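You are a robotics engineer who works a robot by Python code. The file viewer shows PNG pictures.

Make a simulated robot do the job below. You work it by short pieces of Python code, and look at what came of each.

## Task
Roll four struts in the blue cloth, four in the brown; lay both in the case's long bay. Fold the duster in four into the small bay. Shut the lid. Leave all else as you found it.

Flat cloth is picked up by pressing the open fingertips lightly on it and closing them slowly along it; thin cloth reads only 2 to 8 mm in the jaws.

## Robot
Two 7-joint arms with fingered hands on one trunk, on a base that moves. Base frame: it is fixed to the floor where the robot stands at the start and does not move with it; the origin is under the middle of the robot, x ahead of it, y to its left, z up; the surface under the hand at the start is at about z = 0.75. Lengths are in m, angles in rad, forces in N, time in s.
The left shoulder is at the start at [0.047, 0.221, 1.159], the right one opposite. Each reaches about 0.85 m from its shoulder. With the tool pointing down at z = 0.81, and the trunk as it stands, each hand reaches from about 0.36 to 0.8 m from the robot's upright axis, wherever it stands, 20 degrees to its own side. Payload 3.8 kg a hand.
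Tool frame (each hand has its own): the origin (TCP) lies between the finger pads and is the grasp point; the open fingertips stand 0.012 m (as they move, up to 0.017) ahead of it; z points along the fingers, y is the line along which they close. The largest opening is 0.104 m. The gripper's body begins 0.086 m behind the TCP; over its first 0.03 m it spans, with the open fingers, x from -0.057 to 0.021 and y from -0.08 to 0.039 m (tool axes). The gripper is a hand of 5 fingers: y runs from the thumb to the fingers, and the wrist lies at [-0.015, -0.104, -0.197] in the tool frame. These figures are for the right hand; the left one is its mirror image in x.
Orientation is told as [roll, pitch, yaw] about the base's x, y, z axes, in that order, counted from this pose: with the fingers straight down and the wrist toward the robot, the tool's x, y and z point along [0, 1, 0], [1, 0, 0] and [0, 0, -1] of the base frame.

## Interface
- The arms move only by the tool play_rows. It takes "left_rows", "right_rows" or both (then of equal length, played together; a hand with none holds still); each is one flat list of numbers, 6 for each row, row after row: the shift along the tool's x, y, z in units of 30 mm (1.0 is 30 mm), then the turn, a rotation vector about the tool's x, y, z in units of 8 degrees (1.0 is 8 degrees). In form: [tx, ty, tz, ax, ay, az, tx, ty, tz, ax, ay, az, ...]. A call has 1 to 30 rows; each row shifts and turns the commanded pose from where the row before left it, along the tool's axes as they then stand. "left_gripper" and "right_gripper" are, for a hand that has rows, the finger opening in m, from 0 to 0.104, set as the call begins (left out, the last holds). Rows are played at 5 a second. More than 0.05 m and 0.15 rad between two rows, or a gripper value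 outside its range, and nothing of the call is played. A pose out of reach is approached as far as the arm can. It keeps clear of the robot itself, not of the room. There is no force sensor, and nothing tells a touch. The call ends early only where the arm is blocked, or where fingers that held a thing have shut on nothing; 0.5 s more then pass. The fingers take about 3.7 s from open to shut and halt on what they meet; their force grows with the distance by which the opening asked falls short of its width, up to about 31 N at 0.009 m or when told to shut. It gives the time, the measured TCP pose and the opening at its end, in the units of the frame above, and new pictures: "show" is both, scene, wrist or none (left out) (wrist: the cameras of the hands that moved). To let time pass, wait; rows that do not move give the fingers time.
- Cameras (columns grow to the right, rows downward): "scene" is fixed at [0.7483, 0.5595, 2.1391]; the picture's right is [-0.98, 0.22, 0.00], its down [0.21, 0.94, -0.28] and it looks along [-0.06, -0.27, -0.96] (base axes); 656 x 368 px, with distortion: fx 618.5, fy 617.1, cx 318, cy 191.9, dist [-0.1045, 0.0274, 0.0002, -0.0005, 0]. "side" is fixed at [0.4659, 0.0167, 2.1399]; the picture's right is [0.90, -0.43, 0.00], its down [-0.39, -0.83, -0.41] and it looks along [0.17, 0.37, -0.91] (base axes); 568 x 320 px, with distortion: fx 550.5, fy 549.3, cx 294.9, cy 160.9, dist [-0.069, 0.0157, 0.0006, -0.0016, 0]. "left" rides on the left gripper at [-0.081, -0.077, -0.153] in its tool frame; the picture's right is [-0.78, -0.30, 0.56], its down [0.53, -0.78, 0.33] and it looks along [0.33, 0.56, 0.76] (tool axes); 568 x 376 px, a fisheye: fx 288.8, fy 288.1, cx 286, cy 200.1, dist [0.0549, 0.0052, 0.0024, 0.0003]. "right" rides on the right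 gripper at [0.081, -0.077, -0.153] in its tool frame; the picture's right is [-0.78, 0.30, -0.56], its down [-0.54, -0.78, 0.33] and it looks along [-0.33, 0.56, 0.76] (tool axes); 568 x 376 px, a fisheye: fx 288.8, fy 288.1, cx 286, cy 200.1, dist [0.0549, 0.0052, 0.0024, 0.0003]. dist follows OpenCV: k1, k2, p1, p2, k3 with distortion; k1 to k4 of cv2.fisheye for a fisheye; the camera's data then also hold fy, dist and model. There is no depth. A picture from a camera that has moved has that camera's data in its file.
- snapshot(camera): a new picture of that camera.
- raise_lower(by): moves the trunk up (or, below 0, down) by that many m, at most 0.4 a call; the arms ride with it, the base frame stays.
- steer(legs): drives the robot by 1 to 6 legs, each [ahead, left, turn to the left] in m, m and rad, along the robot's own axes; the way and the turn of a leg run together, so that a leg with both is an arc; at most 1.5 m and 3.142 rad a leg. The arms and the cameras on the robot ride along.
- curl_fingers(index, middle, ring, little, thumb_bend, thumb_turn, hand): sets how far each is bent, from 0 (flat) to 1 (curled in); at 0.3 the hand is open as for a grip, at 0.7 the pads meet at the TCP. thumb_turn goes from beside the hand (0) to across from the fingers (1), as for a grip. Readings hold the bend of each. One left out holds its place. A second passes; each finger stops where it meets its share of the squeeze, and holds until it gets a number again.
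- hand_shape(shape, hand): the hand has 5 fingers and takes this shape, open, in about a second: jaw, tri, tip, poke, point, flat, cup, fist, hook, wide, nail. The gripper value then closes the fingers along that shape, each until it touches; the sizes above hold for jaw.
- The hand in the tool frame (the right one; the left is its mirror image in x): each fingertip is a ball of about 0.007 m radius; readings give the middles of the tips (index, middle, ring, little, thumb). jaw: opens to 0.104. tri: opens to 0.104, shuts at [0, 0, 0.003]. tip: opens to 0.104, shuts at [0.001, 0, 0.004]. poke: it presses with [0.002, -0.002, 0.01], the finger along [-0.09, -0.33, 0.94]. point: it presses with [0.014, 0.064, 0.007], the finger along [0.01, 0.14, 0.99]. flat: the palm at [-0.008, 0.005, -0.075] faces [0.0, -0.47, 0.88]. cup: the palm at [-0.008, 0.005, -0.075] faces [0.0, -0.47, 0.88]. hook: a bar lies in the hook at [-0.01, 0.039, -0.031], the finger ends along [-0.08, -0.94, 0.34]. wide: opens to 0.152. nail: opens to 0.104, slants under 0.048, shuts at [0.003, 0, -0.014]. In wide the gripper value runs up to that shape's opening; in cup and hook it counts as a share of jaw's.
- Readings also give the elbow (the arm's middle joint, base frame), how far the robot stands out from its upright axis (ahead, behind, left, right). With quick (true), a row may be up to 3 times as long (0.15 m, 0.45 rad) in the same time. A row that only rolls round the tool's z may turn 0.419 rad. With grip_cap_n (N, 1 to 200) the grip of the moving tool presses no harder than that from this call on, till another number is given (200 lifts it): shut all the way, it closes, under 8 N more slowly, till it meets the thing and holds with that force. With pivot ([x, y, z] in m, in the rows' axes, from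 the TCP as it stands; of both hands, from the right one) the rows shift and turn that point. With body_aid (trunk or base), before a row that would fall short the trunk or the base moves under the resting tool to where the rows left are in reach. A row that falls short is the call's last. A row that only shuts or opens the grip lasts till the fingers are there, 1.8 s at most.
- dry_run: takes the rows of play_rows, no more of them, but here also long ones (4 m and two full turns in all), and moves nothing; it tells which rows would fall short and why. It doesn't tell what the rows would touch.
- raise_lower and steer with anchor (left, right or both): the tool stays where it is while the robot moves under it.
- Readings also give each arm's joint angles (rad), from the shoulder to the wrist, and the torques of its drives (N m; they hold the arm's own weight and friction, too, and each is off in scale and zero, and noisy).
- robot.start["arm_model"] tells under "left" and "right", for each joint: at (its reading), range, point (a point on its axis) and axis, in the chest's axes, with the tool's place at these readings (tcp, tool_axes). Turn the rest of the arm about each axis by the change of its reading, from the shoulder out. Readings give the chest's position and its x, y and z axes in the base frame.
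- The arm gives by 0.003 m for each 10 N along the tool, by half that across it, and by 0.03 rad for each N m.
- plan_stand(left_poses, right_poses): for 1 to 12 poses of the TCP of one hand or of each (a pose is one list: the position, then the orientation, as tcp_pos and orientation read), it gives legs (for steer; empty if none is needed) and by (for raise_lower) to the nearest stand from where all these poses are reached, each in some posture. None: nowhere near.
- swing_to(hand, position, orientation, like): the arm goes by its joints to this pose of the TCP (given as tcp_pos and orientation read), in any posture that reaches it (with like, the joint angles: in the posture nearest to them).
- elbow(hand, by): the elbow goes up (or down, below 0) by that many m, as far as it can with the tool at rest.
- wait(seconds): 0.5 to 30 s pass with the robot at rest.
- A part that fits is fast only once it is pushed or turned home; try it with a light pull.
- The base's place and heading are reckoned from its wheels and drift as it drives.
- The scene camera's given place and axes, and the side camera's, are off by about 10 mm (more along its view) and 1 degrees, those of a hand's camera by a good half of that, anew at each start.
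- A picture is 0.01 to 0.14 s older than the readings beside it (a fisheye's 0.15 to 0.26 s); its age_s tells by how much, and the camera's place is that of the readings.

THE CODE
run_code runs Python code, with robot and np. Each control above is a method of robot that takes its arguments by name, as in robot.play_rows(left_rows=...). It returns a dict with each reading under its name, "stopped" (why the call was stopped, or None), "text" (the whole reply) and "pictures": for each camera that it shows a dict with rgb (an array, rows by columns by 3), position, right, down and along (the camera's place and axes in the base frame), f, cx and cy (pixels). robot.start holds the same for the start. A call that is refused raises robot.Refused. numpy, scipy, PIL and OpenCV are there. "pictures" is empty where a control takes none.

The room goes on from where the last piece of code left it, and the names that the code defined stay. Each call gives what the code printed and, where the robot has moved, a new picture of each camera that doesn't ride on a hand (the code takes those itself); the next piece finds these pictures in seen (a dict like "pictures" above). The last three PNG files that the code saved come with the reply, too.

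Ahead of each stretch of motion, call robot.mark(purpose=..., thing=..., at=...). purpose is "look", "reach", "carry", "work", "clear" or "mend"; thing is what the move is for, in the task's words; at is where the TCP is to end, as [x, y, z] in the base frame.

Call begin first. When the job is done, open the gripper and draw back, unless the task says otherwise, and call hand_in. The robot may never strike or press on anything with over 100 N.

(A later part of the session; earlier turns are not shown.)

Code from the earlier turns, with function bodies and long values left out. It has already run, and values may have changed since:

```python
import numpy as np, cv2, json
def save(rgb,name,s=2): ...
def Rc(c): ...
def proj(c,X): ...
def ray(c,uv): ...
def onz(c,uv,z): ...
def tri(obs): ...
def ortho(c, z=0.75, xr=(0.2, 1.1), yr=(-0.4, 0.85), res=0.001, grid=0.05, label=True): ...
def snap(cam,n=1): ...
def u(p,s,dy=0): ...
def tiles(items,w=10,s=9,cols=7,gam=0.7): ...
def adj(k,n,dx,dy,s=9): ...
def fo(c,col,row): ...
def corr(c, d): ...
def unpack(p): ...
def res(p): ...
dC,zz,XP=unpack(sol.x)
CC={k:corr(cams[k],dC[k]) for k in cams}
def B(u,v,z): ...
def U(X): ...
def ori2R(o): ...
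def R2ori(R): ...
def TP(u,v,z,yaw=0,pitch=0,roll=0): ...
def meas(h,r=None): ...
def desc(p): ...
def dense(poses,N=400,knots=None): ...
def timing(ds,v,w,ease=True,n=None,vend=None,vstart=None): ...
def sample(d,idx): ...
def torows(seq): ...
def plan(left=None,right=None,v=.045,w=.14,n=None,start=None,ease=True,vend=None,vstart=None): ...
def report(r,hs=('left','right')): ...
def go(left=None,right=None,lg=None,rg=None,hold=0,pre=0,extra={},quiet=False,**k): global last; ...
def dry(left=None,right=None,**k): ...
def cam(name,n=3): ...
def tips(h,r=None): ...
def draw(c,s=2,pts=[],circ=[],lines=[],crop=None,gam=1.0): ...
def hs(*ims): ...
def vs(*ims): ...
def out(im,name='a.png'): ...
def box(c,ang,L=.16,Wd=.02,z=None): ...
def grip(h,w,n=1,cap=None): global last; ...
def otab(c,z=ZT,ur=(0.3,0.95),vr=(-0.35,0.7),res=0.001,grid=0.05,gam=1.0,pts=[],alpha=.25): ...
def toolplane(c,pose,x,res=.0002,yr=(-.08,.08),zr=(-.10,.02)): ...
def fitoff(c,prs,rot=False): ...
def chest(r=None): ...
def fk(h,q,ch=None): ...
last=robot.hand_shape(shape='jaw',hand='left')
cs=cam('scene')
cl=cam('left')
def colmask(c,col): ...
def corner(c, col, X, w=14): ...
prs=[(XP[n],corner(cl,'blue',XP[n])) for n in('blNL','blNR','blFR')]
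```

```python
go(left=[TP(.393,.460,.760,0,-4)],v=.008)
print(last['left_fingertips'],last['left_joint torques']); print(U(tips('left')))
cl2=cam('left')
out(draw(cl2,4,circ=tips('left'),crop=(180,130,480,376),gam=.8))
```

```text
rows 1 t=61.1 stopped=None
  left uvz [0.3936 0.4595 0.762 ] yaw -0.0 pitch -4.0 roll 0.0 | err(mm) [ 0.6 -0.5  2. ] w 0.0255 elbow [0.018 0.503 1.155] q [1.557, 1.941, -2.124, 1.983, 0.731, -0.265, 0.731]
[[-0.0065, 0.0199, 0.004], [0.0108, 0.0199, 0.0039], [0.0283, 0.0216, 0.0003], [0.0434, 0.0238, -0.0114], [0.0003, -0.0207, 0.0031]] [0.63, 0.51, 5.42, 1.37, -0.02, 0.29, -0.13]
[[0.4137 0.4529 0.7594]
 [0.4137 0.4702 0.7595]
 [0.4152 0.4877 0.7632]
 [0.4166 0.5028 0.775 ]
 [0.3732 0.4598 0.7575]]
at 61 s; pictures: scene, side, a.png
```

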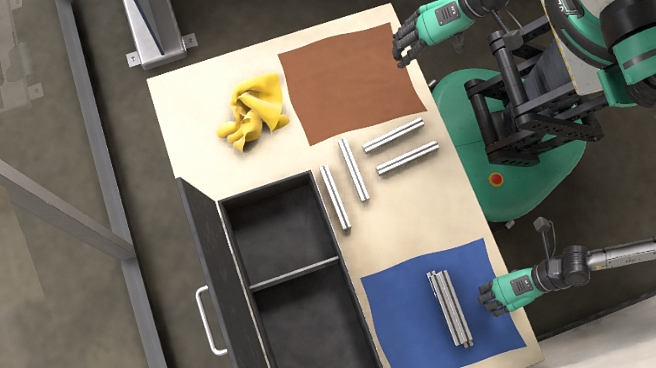

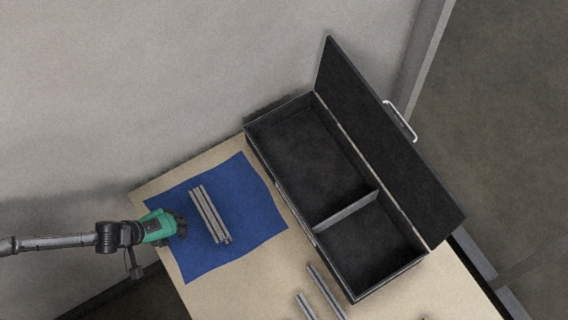

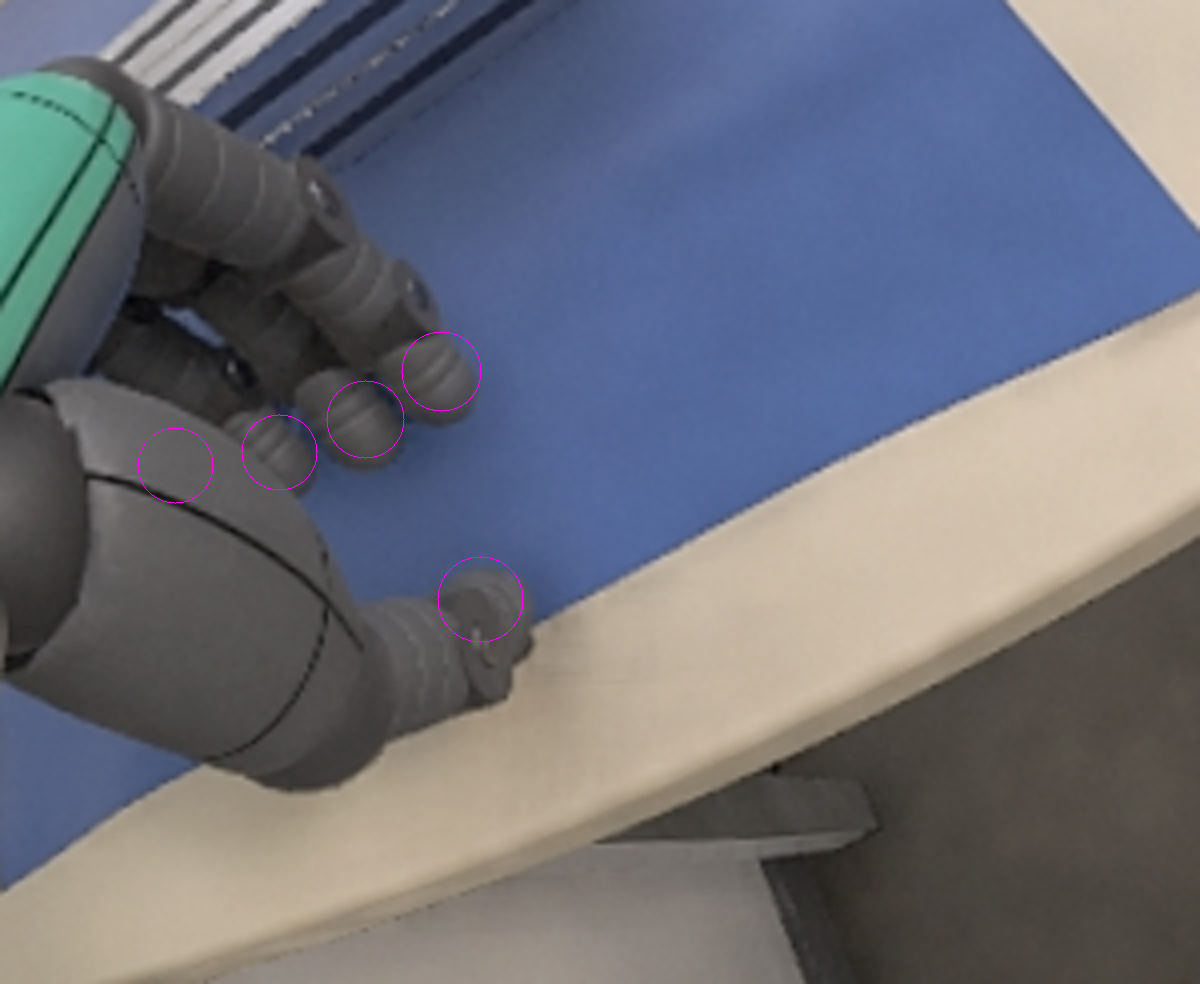

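```python
robot.mark(purpose='work',thing='pinch the near edge of the blue cloth and roll it over the struts',at=B(.53,.46,.80).tolist())
go(left=[TP(.404,.460,.760,0,-4)],lg=0.0,n=7,ease=False,extra={'grip_cap_n':7})
print(last['left_fingertips'],last['left_joint torques']); print(U(tips('left')))
cl2=cam('left')
out(draw(cl2,4,circ=tips('left'),crop=(180,130,480,376),gam=.8))
```

```text
rows 7 t=62.9 stopped=None
  left uvz [0.4045 0.4596 0.7617] yaw -0.1 pitch -3.9 roll 0.0 | err(mm) [ 0.5 -0.4  1.7] w 0.0 elbow [0.029 0.505 1.154] q [1.555, 1.906, -2.112, 1.957, 0.749, -0.271, 0.737]
[[-0.0067, 0.0009, 0.0023], [0.0111, 0.0, 0.004], [0.0278, -0.0003, -0.0002], [0.0432, 0.0017, -0.0117], [0.0022, -0.006, 0.0047]] [2.6, 2.03, 5.95, 0.68, -0.35, 0.46, -0.05]
[[0.4055 0.4529 0.7595]
 [0.4048 0.4707 0.7577]
 [0.4042 0.4874 0.7619]
 [0.4055 0.5028 0.7735]
 [0.3988 0.4618 0.7566]]
at 63 s; pictures: scene, side, a.png
```

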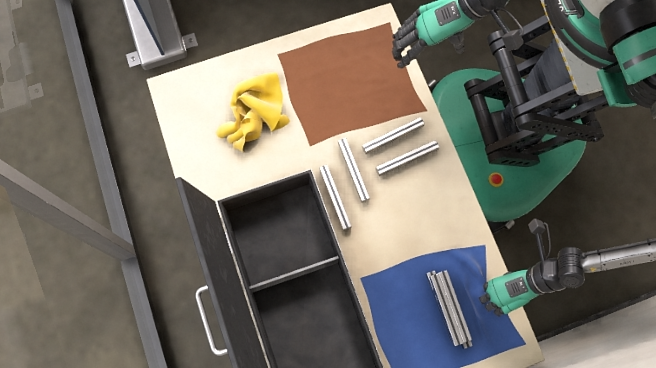

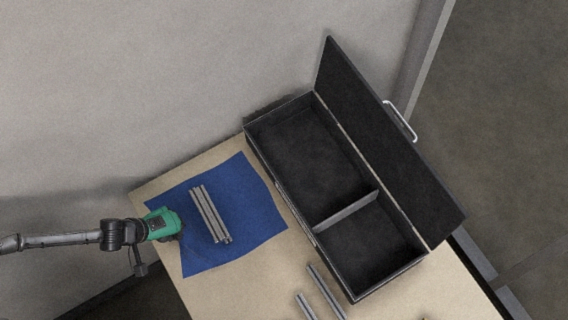

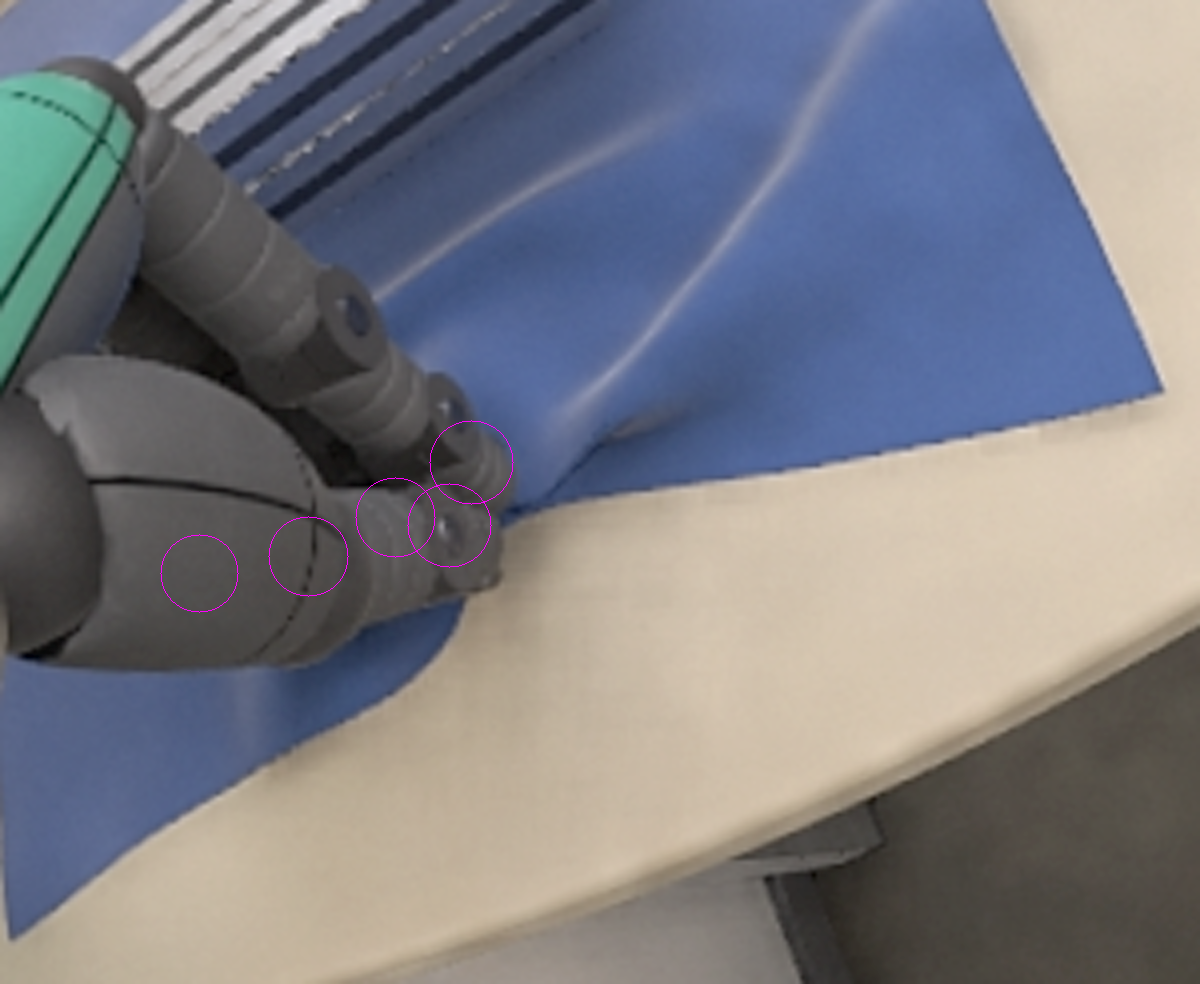

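```python
go(left=[TP(.408,.460,.785,0,-4),TP(.425,.461,.812,0,-4)],v=.015,lg=0.0,extra={'grip_cap_n':20})
print(last['left_fingertips'])
cl=cam('left');cs=cam('scene');cd=cam('side',5)
out(draw(cl,2.2,gam=.8))
out(hs(draw(cs,5,crop=(400,220,550,368)),draw(cd,5,crop=(125,140,295,290),gam=.7)),'b.png')
```

```text
rows 5 t=64.5 stopped=None
  left uvz [0.4257 0.4602 0.8129] yaw -0.1 pitch -3.9 roll 0.0 | err(mm) [ 0.7 -0.8  0.9] w 0.0 elbow [0.025 0.504 1.169] q [1.449, 1.934, -1.866, 2.004, 1.049, -0.374, 0.503]
[[-0.0064, 0.0047, 0.0046], [0.0111, 0.0027, 0.0038], [0.0283, 0.0048, 0.0001], [0.0432, 0.0051, -0.0118], [0.0011, -0.0038, 0.0033]]
at 65 s; pictures: scene, side, a.png, b.png
```

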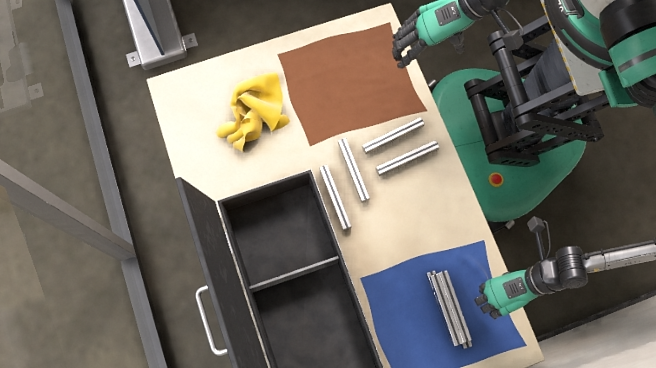

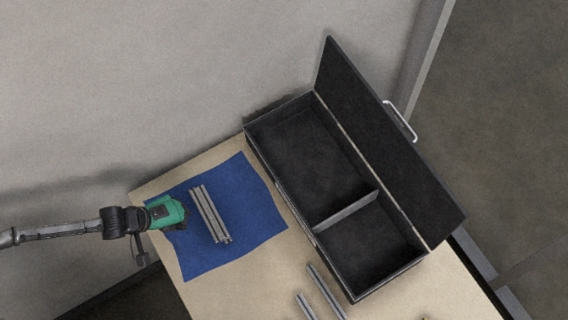

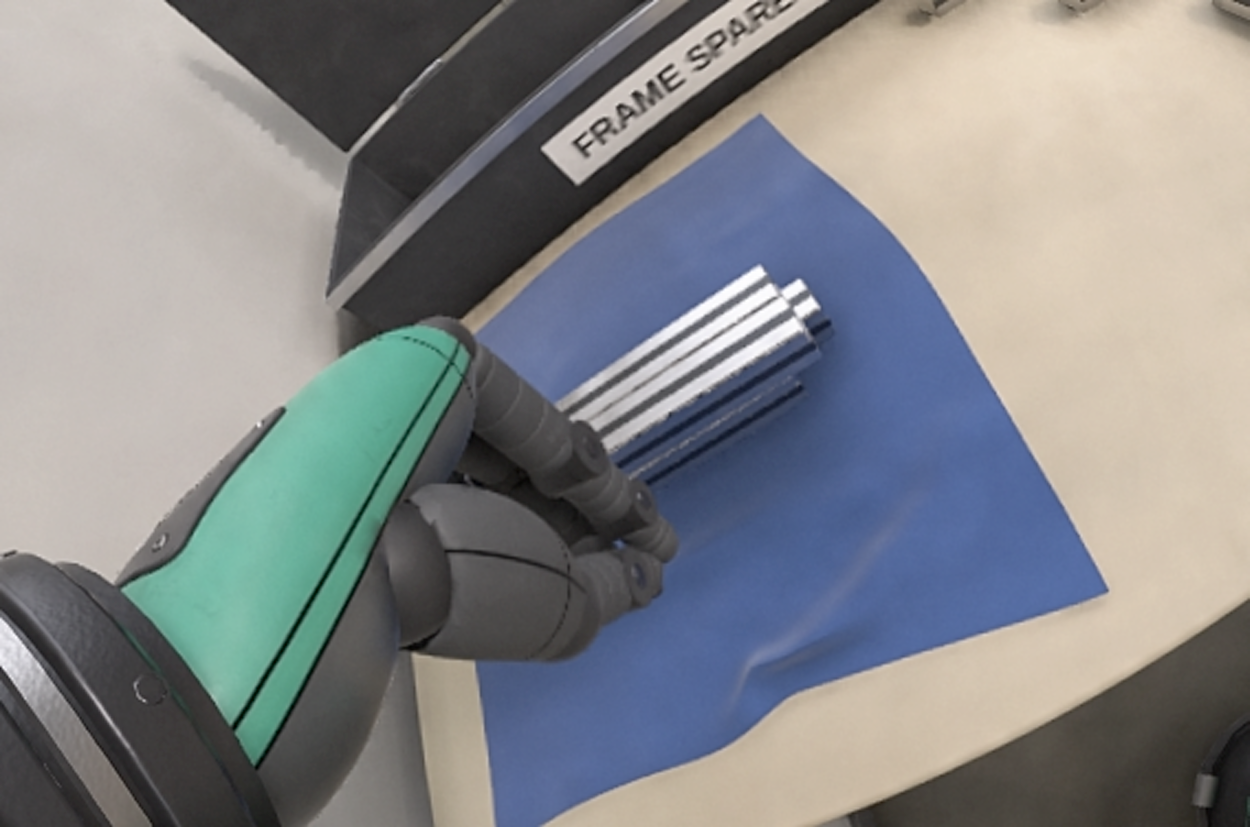

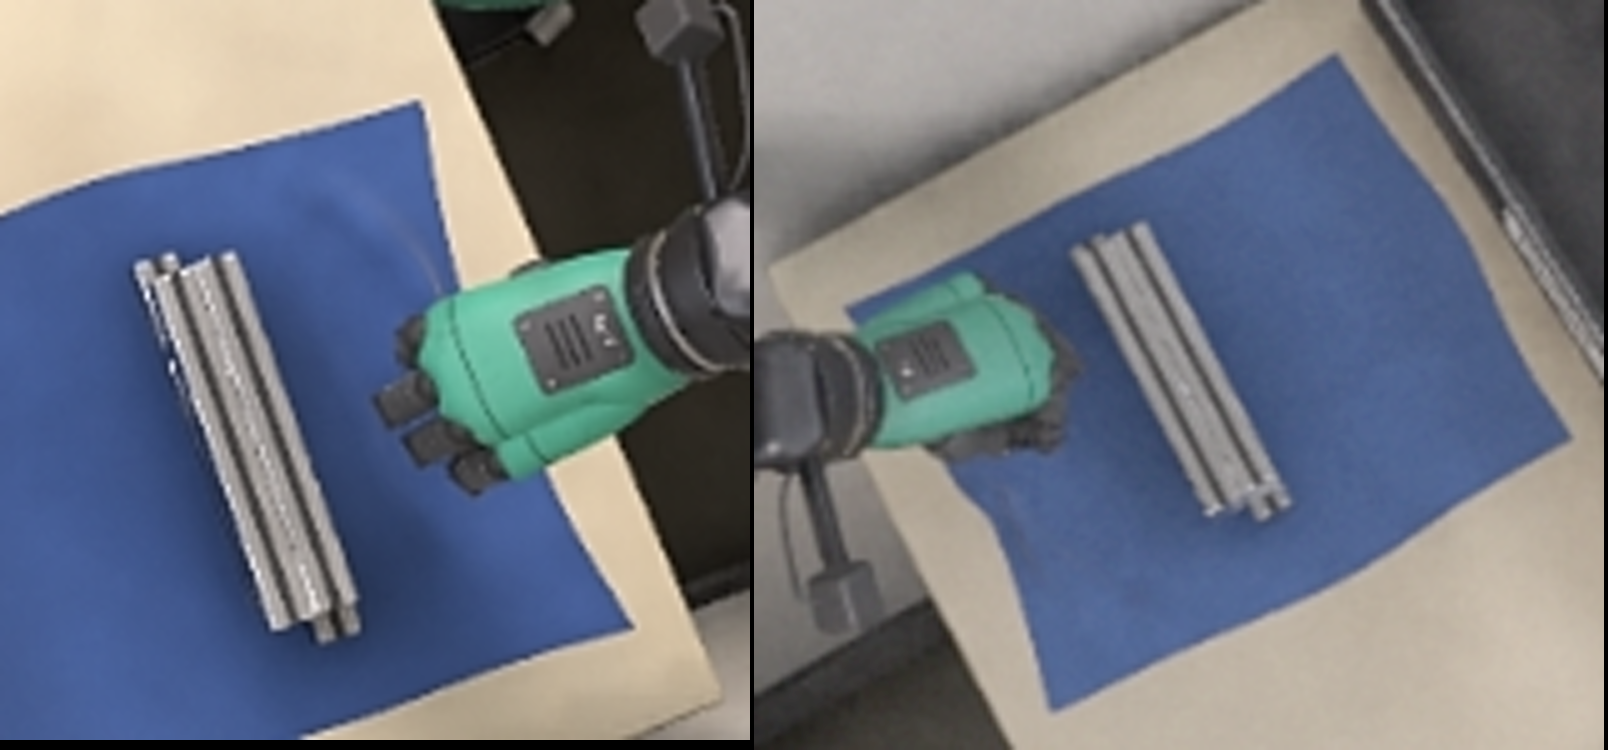

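```python
ZC=.7515
out(hs(otab(cl,ZC,(.32,.50),(.32,.60),.0003,.02),otab(cs,.7545,(.32,.50),(.32,.62),.0003,.02)),'b.png')
```

```text
at 65 s; pictures: b.png
```

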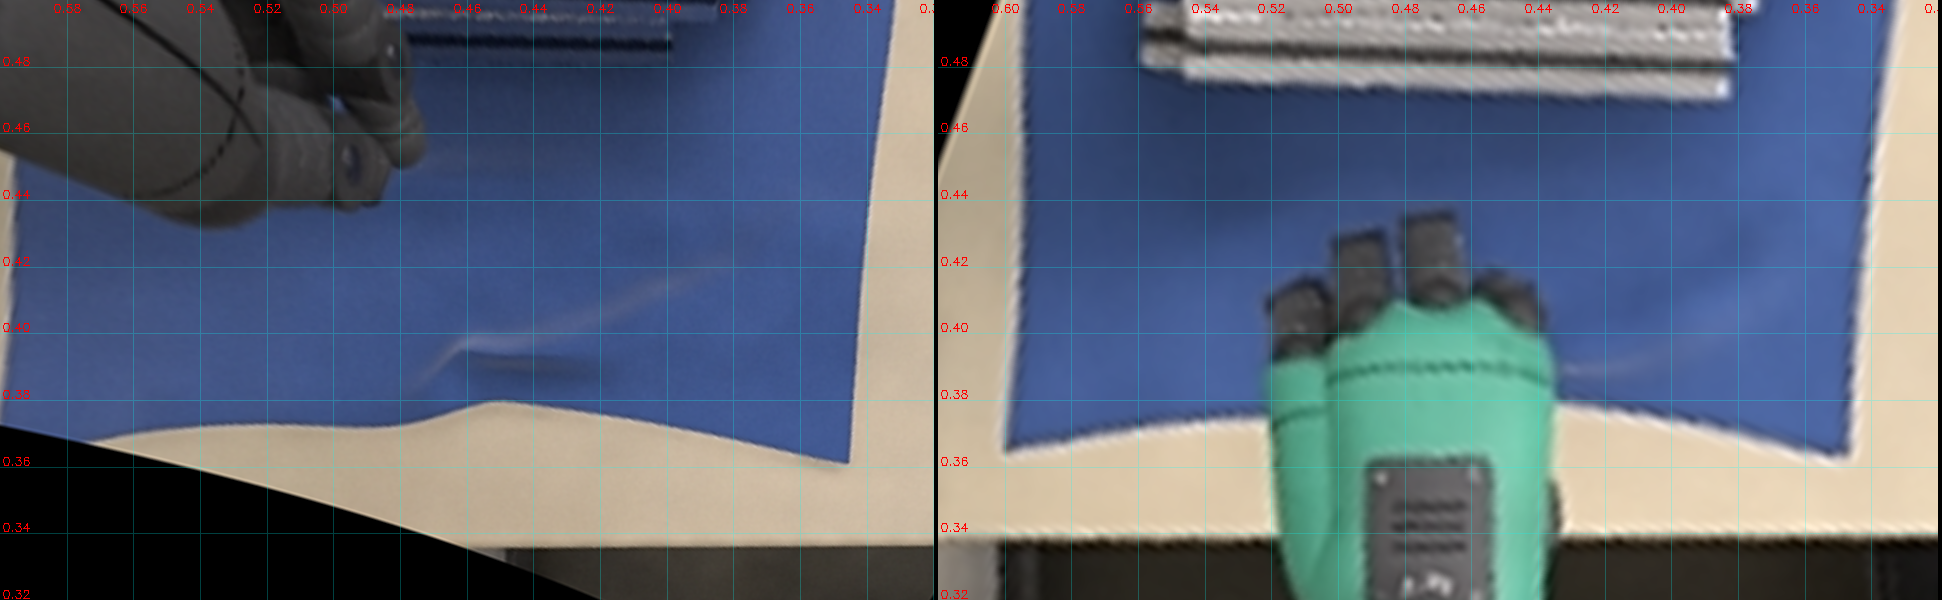

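```python
robot.mark(purpose='mend',thing='near edge of the blue cloth, pinched anew',at=B(.411,.462,.76).tolist())
go(left=[TP(.412,.462,.775,0,-1),TP(.411,.462,.7595,0,-1)],lg=.044,v=.010)
print(last['left_fingertips'],last['left_joint torques']); print(U(tips('left')))
c1=cam('left')
go(left=[TP(.420,.462,.7595,0,-1)],lg=0.0,n=9,ease=False,extra={'grip_cap_n':20})
print(last['left_fingertips'],last['left_joint torques']); print(U(tips('left')))
cl2=cam('left')
out(hs(draw(c1,3,crop=(180,130,480,376),gam=.8),draw(cl2,3,crop=(180,130,480,376),gam=.8)))
```

```text
rows 6 t=66.6 stopped=None
  left uvz [0.4114 0.4618 0.7612] yaw -0.0 pitch -1.1 roll 0.2 | err(mm) [ 0.4 -0.2  1.7] w 0.0426 elbow [0.045 0.507 1.16 ] q [1.454, 1.852, -2.004, 1.927, 0.878, -0.305, 0.661]
[[-0.0059, 0.0296, 0.0046], [0.011, 0.0286, 0.0041], [0.0283, 0.0297, -0.0005], [0.0428, 0.0309, -0.0116], [0.0013, -0.0305, 0.0038]] [2.93, 2.03, 6.12, 1.25, -0.05, 0.48, -0.01]
[[0.441  0.456  0.7571]
 [0.44   0.4728 0.7577]
 [0.4411 0.4901 0.7624]
 [0.4421 0.5046 0.7736]
 [0.3809 0.4632 0.7568]]
rows 9 t=70.7 stopped=None
  left uvz [0.4202 0.4617 0.7613] yaw -0.1 pitch -1.1 roll 0.2 | err(mm) [ 0.2 -0.3  1.8] w 0.0 elbow [0.053 0.507 1.158] q [1.449, 1.826, -1.991, 1.904, 0.899, -0.309, 0.654]
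[[-0.0074, 0.0033, 0.0045], [0.0111, 0.0016, 0.0054], [0.0283, -0.0008, 0.0011], [0.0421, 0.0011, -0.0123], [0.0004, -0.0076, 0.0051]] [3.07, 1.89, 6.17, 0.47, -0.2, 0.38, -0.05]
[[0.4236 0.4543 0.7568]
 [0.4219 0.4728 0.756 ]
 [0.4195 0.49   0.7603]
 [0.4212 0.5037 0.7738]
 [0.4127 0.4621 0.7561]]
at 71 s; pictures: scene, side, a.png
```

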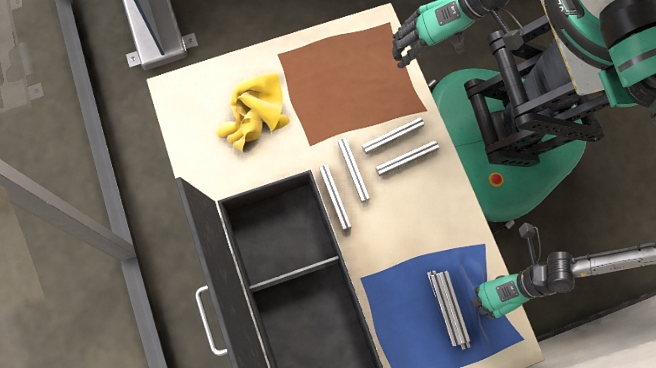

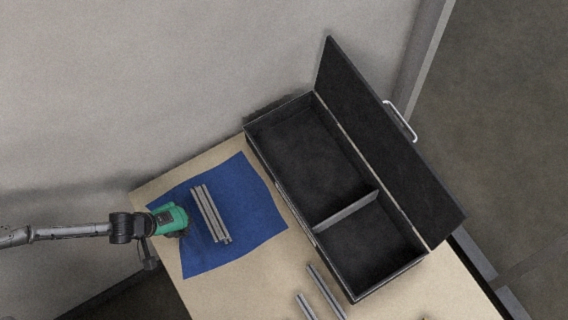

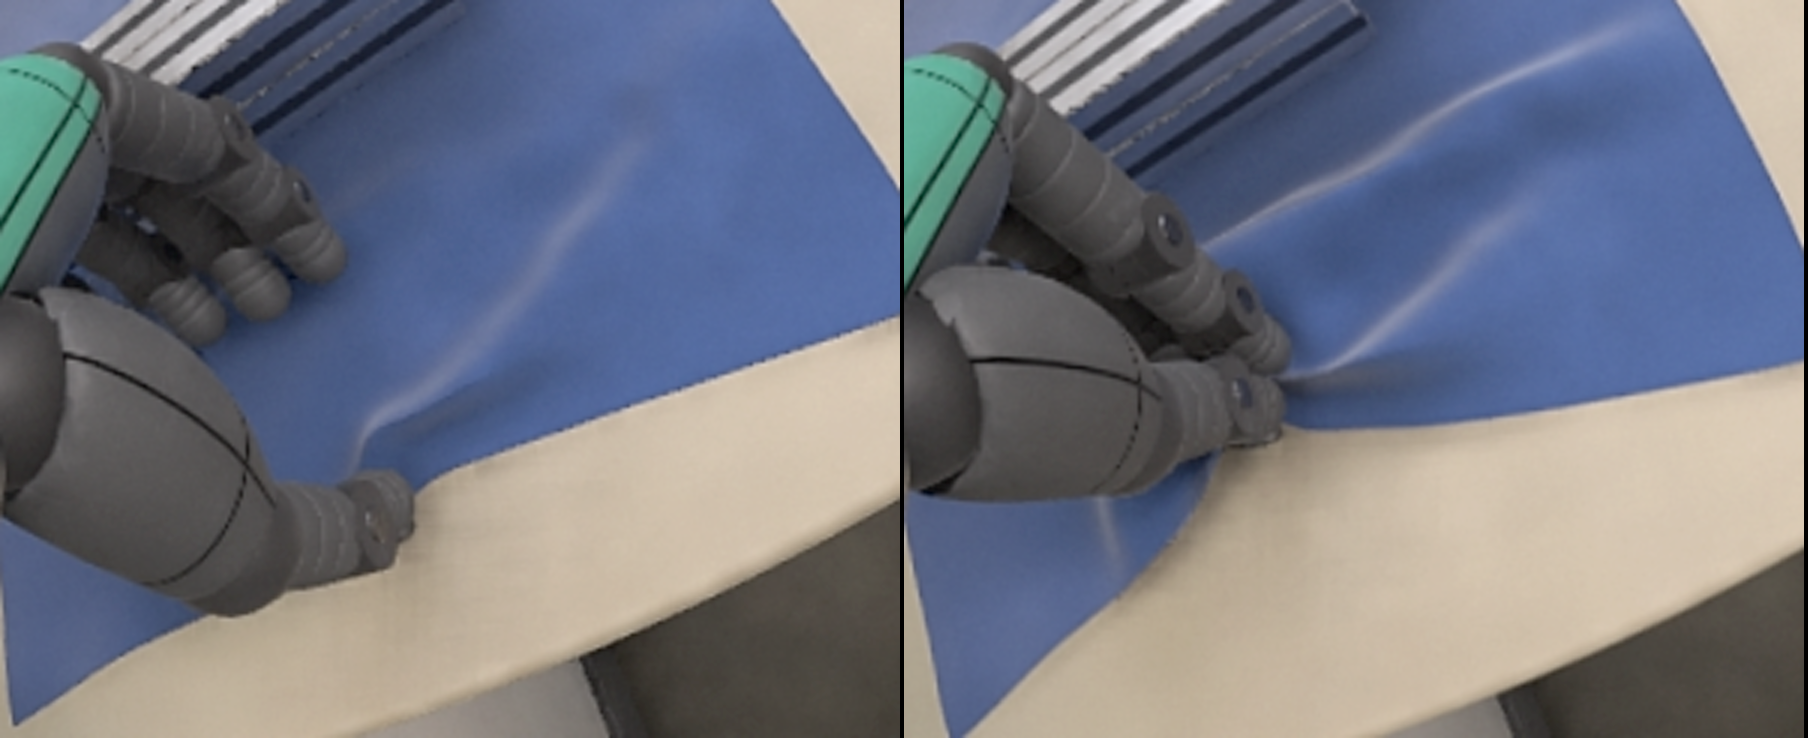

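```python
robot.mark(purpose='work',thing='roll the near flap of the blue cloth over the struts',at=B(.53,.46,.80).tolist())
go(left=[TP(.421,.462,.785,0,-1)],v=.008)
print(last['left_fingertips'])
cl=cam('left');cs=cam('scene');cd=cam('side',5)
out(draw(cl,2.2,gam=.8))
out(hs(draw(cs,5,crop=(400,220,550,368)),draw(cd,5,crop=(125,140,295,290),gam=.7)),'b.png')
```

```text
rows 4 t=72.0 stopped=None
  left uvz [0.4211 0.4617 0.7868] yaw -0.1 pitch -1.2 roll 0.2 | err(mm) [ 0.1 -0.3  1.8] w 0.0 elbow [0.041 0.506 1.166] q [1.412, 1.876, -1.89, 1.955, 1.016, -0.361, 0.546]
[[-0.0065, 0.0044, 0.0035], [0.0111, 0.0016, 0.0054], [0.0283, -0.0008, 0.0011], [0.0421, 0.0011, -0.0123], [0.0013, -0.0066, 0.0052]]
at 72 s; pictures: scene, side, a.png, b.png
```

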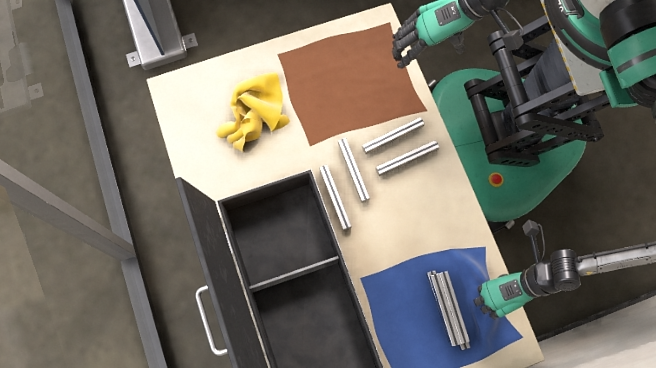

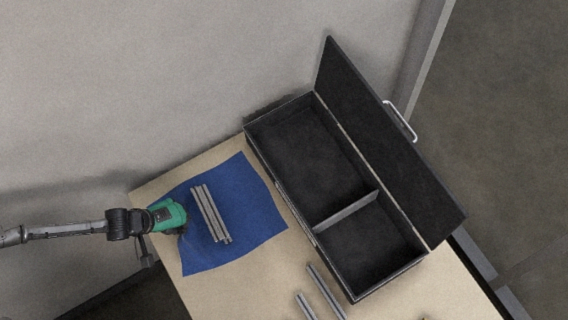

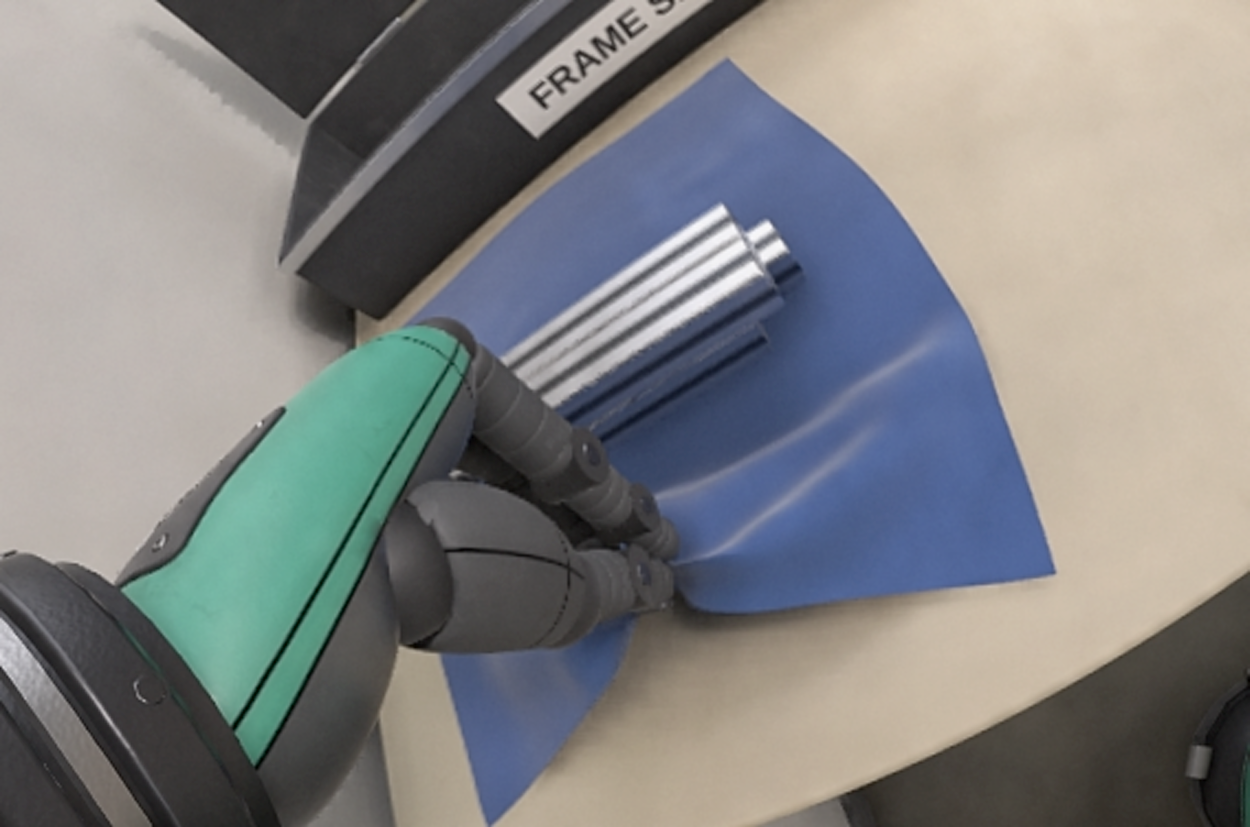

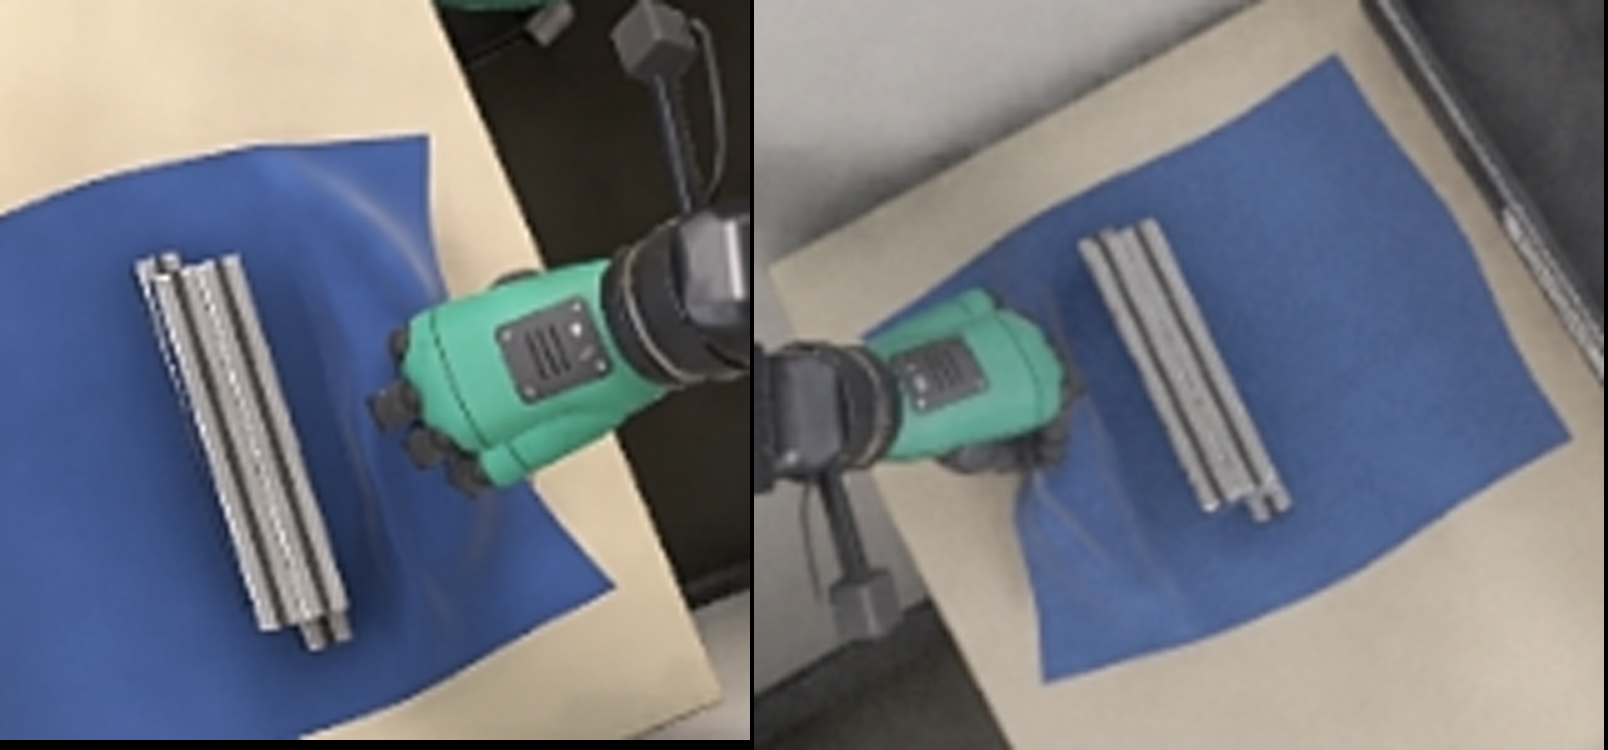

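```python
go(left=[TP(.438,.462,.822,0,0),TP(.475,.462,.840,0,3),TP(.510,.462,.829,0,6),TP(.524,.462,.815,0,8)],v=.018)
cl=cam('left',1);cs=cam('scene',1);cd=cam('side',2)
out(draw(cl,2.2,gam=.8))
out(hs(draw(cs,5,crop=(370,220,550,368)),draw(cd,5,crop=(125,140,295,290),gam=.7)),'b.png')
```

```text
rows 9 t=76.8 stopped=None
  left uvz [0.5247 0.4621 0.8162] yaw -0.2 pitch 7.8 roll -0.1 | err(mm) [0.7 0.1 1.2] w 0.0 elbow [0.141 0.5   1.145] q [1.447, 1.527, -1.689, 1.583, 1.433, -0.698, 0.237]
at 77 s; pictures: scene, side, a.png, b.png
```

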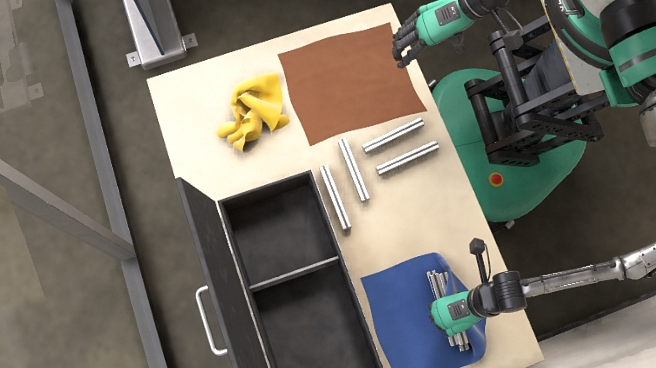

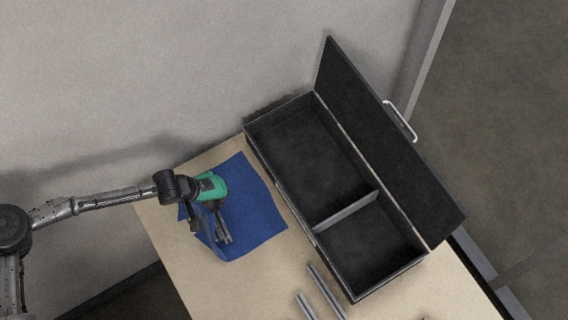

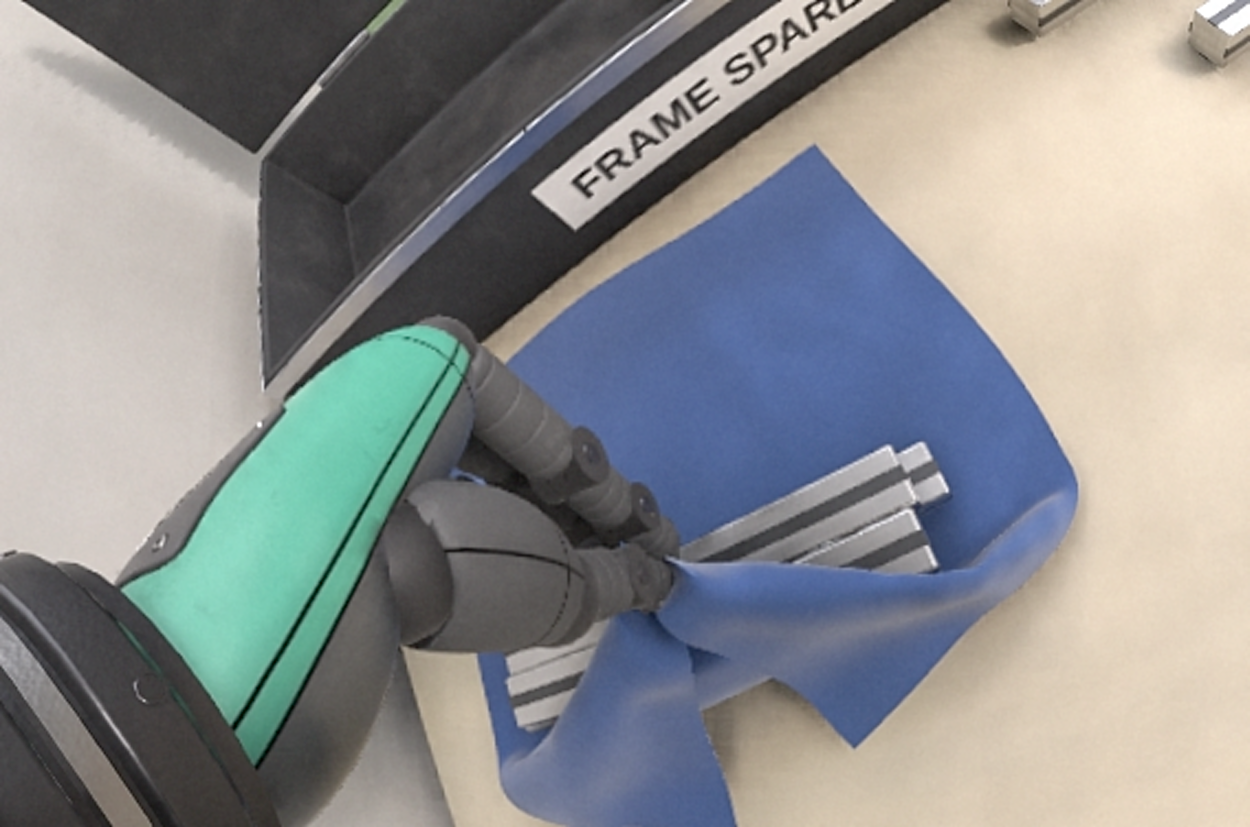

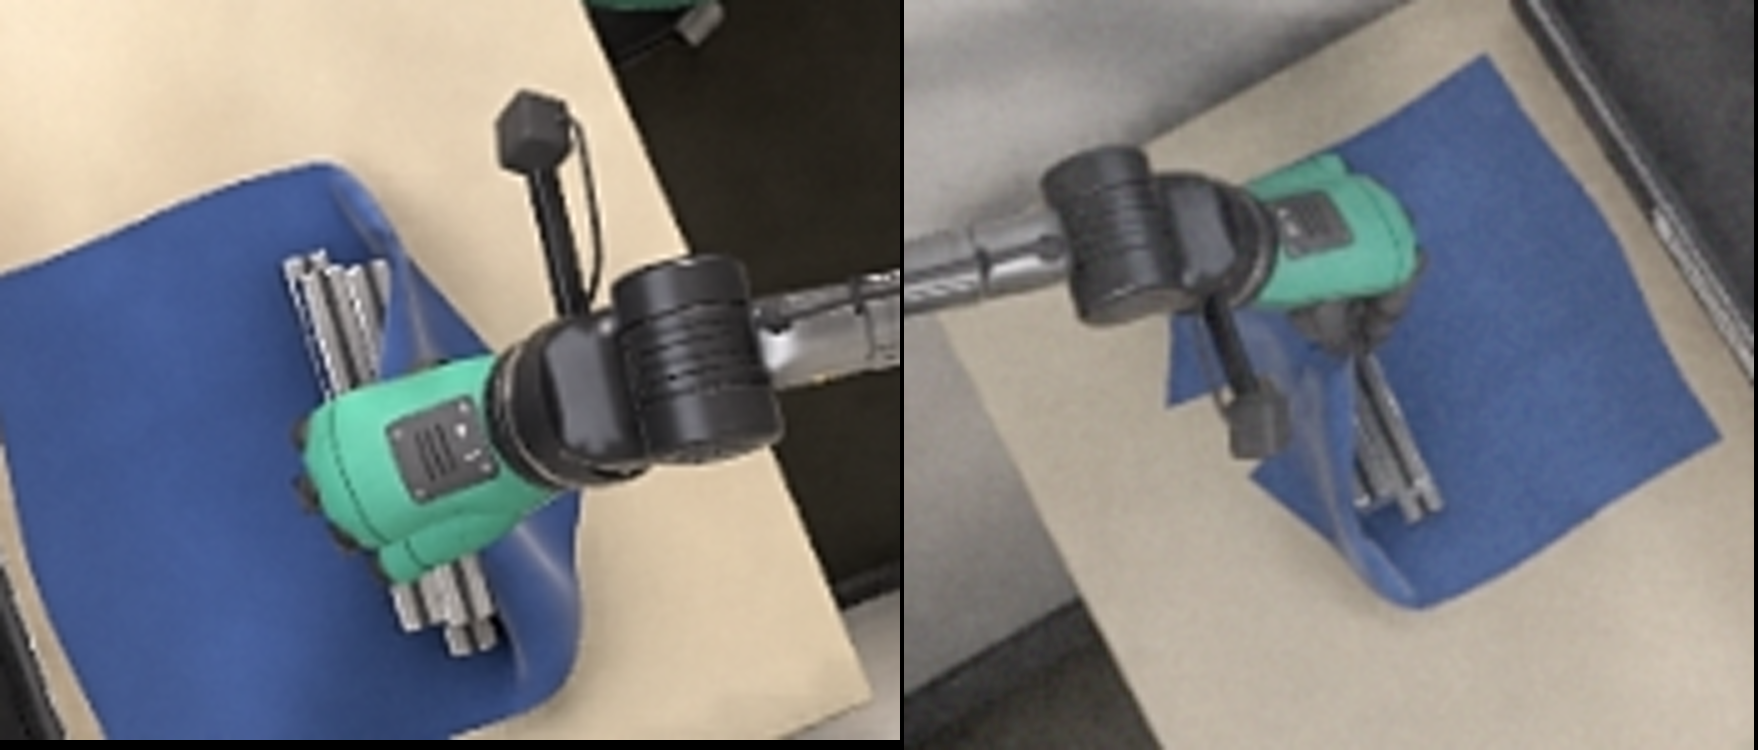

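```python
out(hs(otab(cl,ZC,(.34,.60),(.30,.62),.0004,.02),otab(cd,.7545,(.34,.60),(.30,.62),.0004,.02,gam=.7)),'b.png')
def PL(*a): p=TP(*a); return [float(x) for x in np.r_[p[0],R2ori(p[1])]]
r=robot.plan_stand(left_poses=[PL(.40,.565,.76,0),PL(.53,.57,.80,0),PL(.63,.565,.76,0)],right_poses=[PL(.40,.37,.76,40),PL(.53,.36,.80,40),PL(.63,.37,.76,40)]); print(r['text'])
r=robot.plan_stand(left_poses=[PL(.40,.565,.76,0),PL(.53,.57,.80,0)],right_poses=[PL(.40,.37,.76,40),PL(.53,.36,.80,40)]); print(r['text'])
out(hs(otab(CC['S'],.25,(-.4,.45),(-.45,.45),.0012,.05,gam=.7),otab(CC['S'],.6,(-.4,.45),(-.45,.45),.0012,.05,gam=.7)),'a.png')
```

```text
legs: [[0.075, 0.15, 0.0], [0.0, 0.0, 0.262]]
by: -0.1
legs: [[0.075, 0.15, 0.0]]
by: -0.1
at 79 s; pictures: scene, side, b.png, a.png
```

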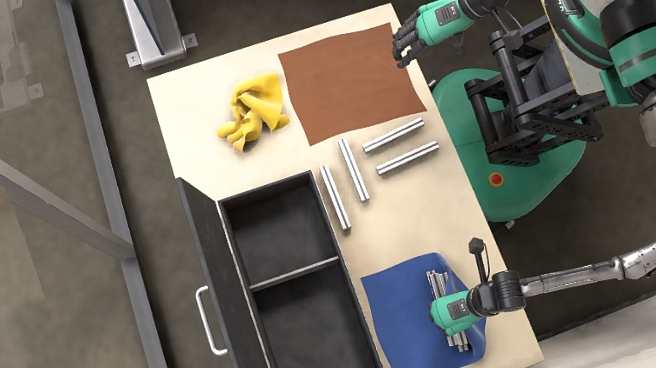

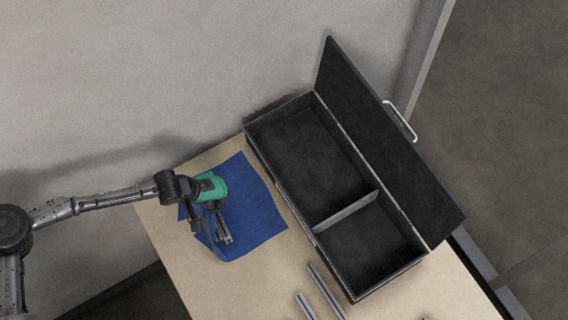

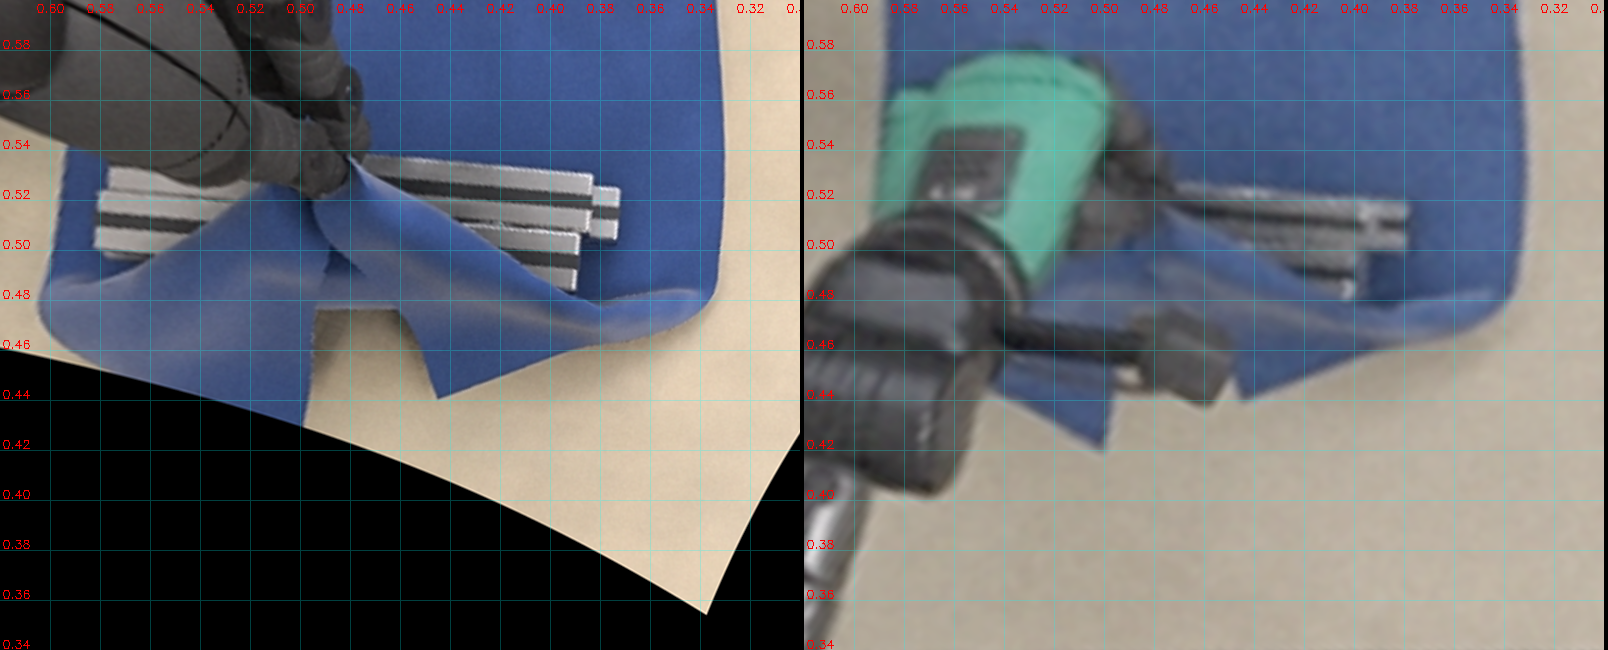

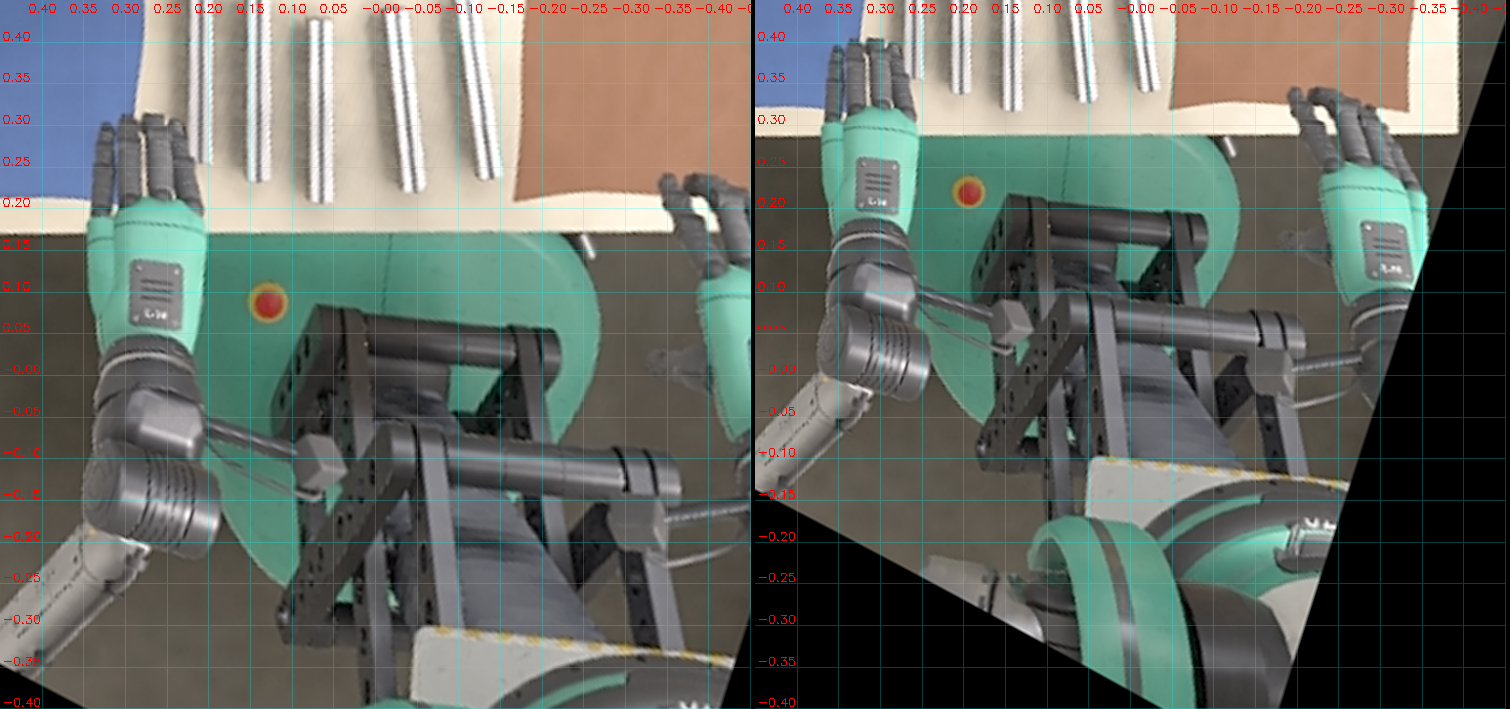

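```python
robot.mark(purpose='mend',thing='lay the near flap of the blue cloth back, to take it by both corners',at=B(.39,.462,.77).tolist())
go(left=[TP(.505,.462,.833,0,5),TP(.47,.462,.845,0,3),TP(.425,.462,.828,0,0)],v=.03)
cl=cam('left',1);cs=cam('scene',1);cd=cam('side',1)
out(draw(cl,2.2,gam=.8))
out(hs(draw(cs,5,crop=(370,220,550,368)),draw(cd,5,crop=(125,140,295,290),gam=.7)),'b.png')
```

```text
rows 6 t=80.8 stopped=None
  left uvz [0.4248 0.4611 0.8292] yaw -0.3 pitch 0.0 roll 0.0 | err(mm) [-0.2 -0.9  1.2] w 0.0 elbow [0.026 0.504 1.172] q [1.443, 1.932, -1.785, 2.004, 1.213, -0.497, 0.37]
at 81 s; pictures: scene, side, a.png, b.png
```

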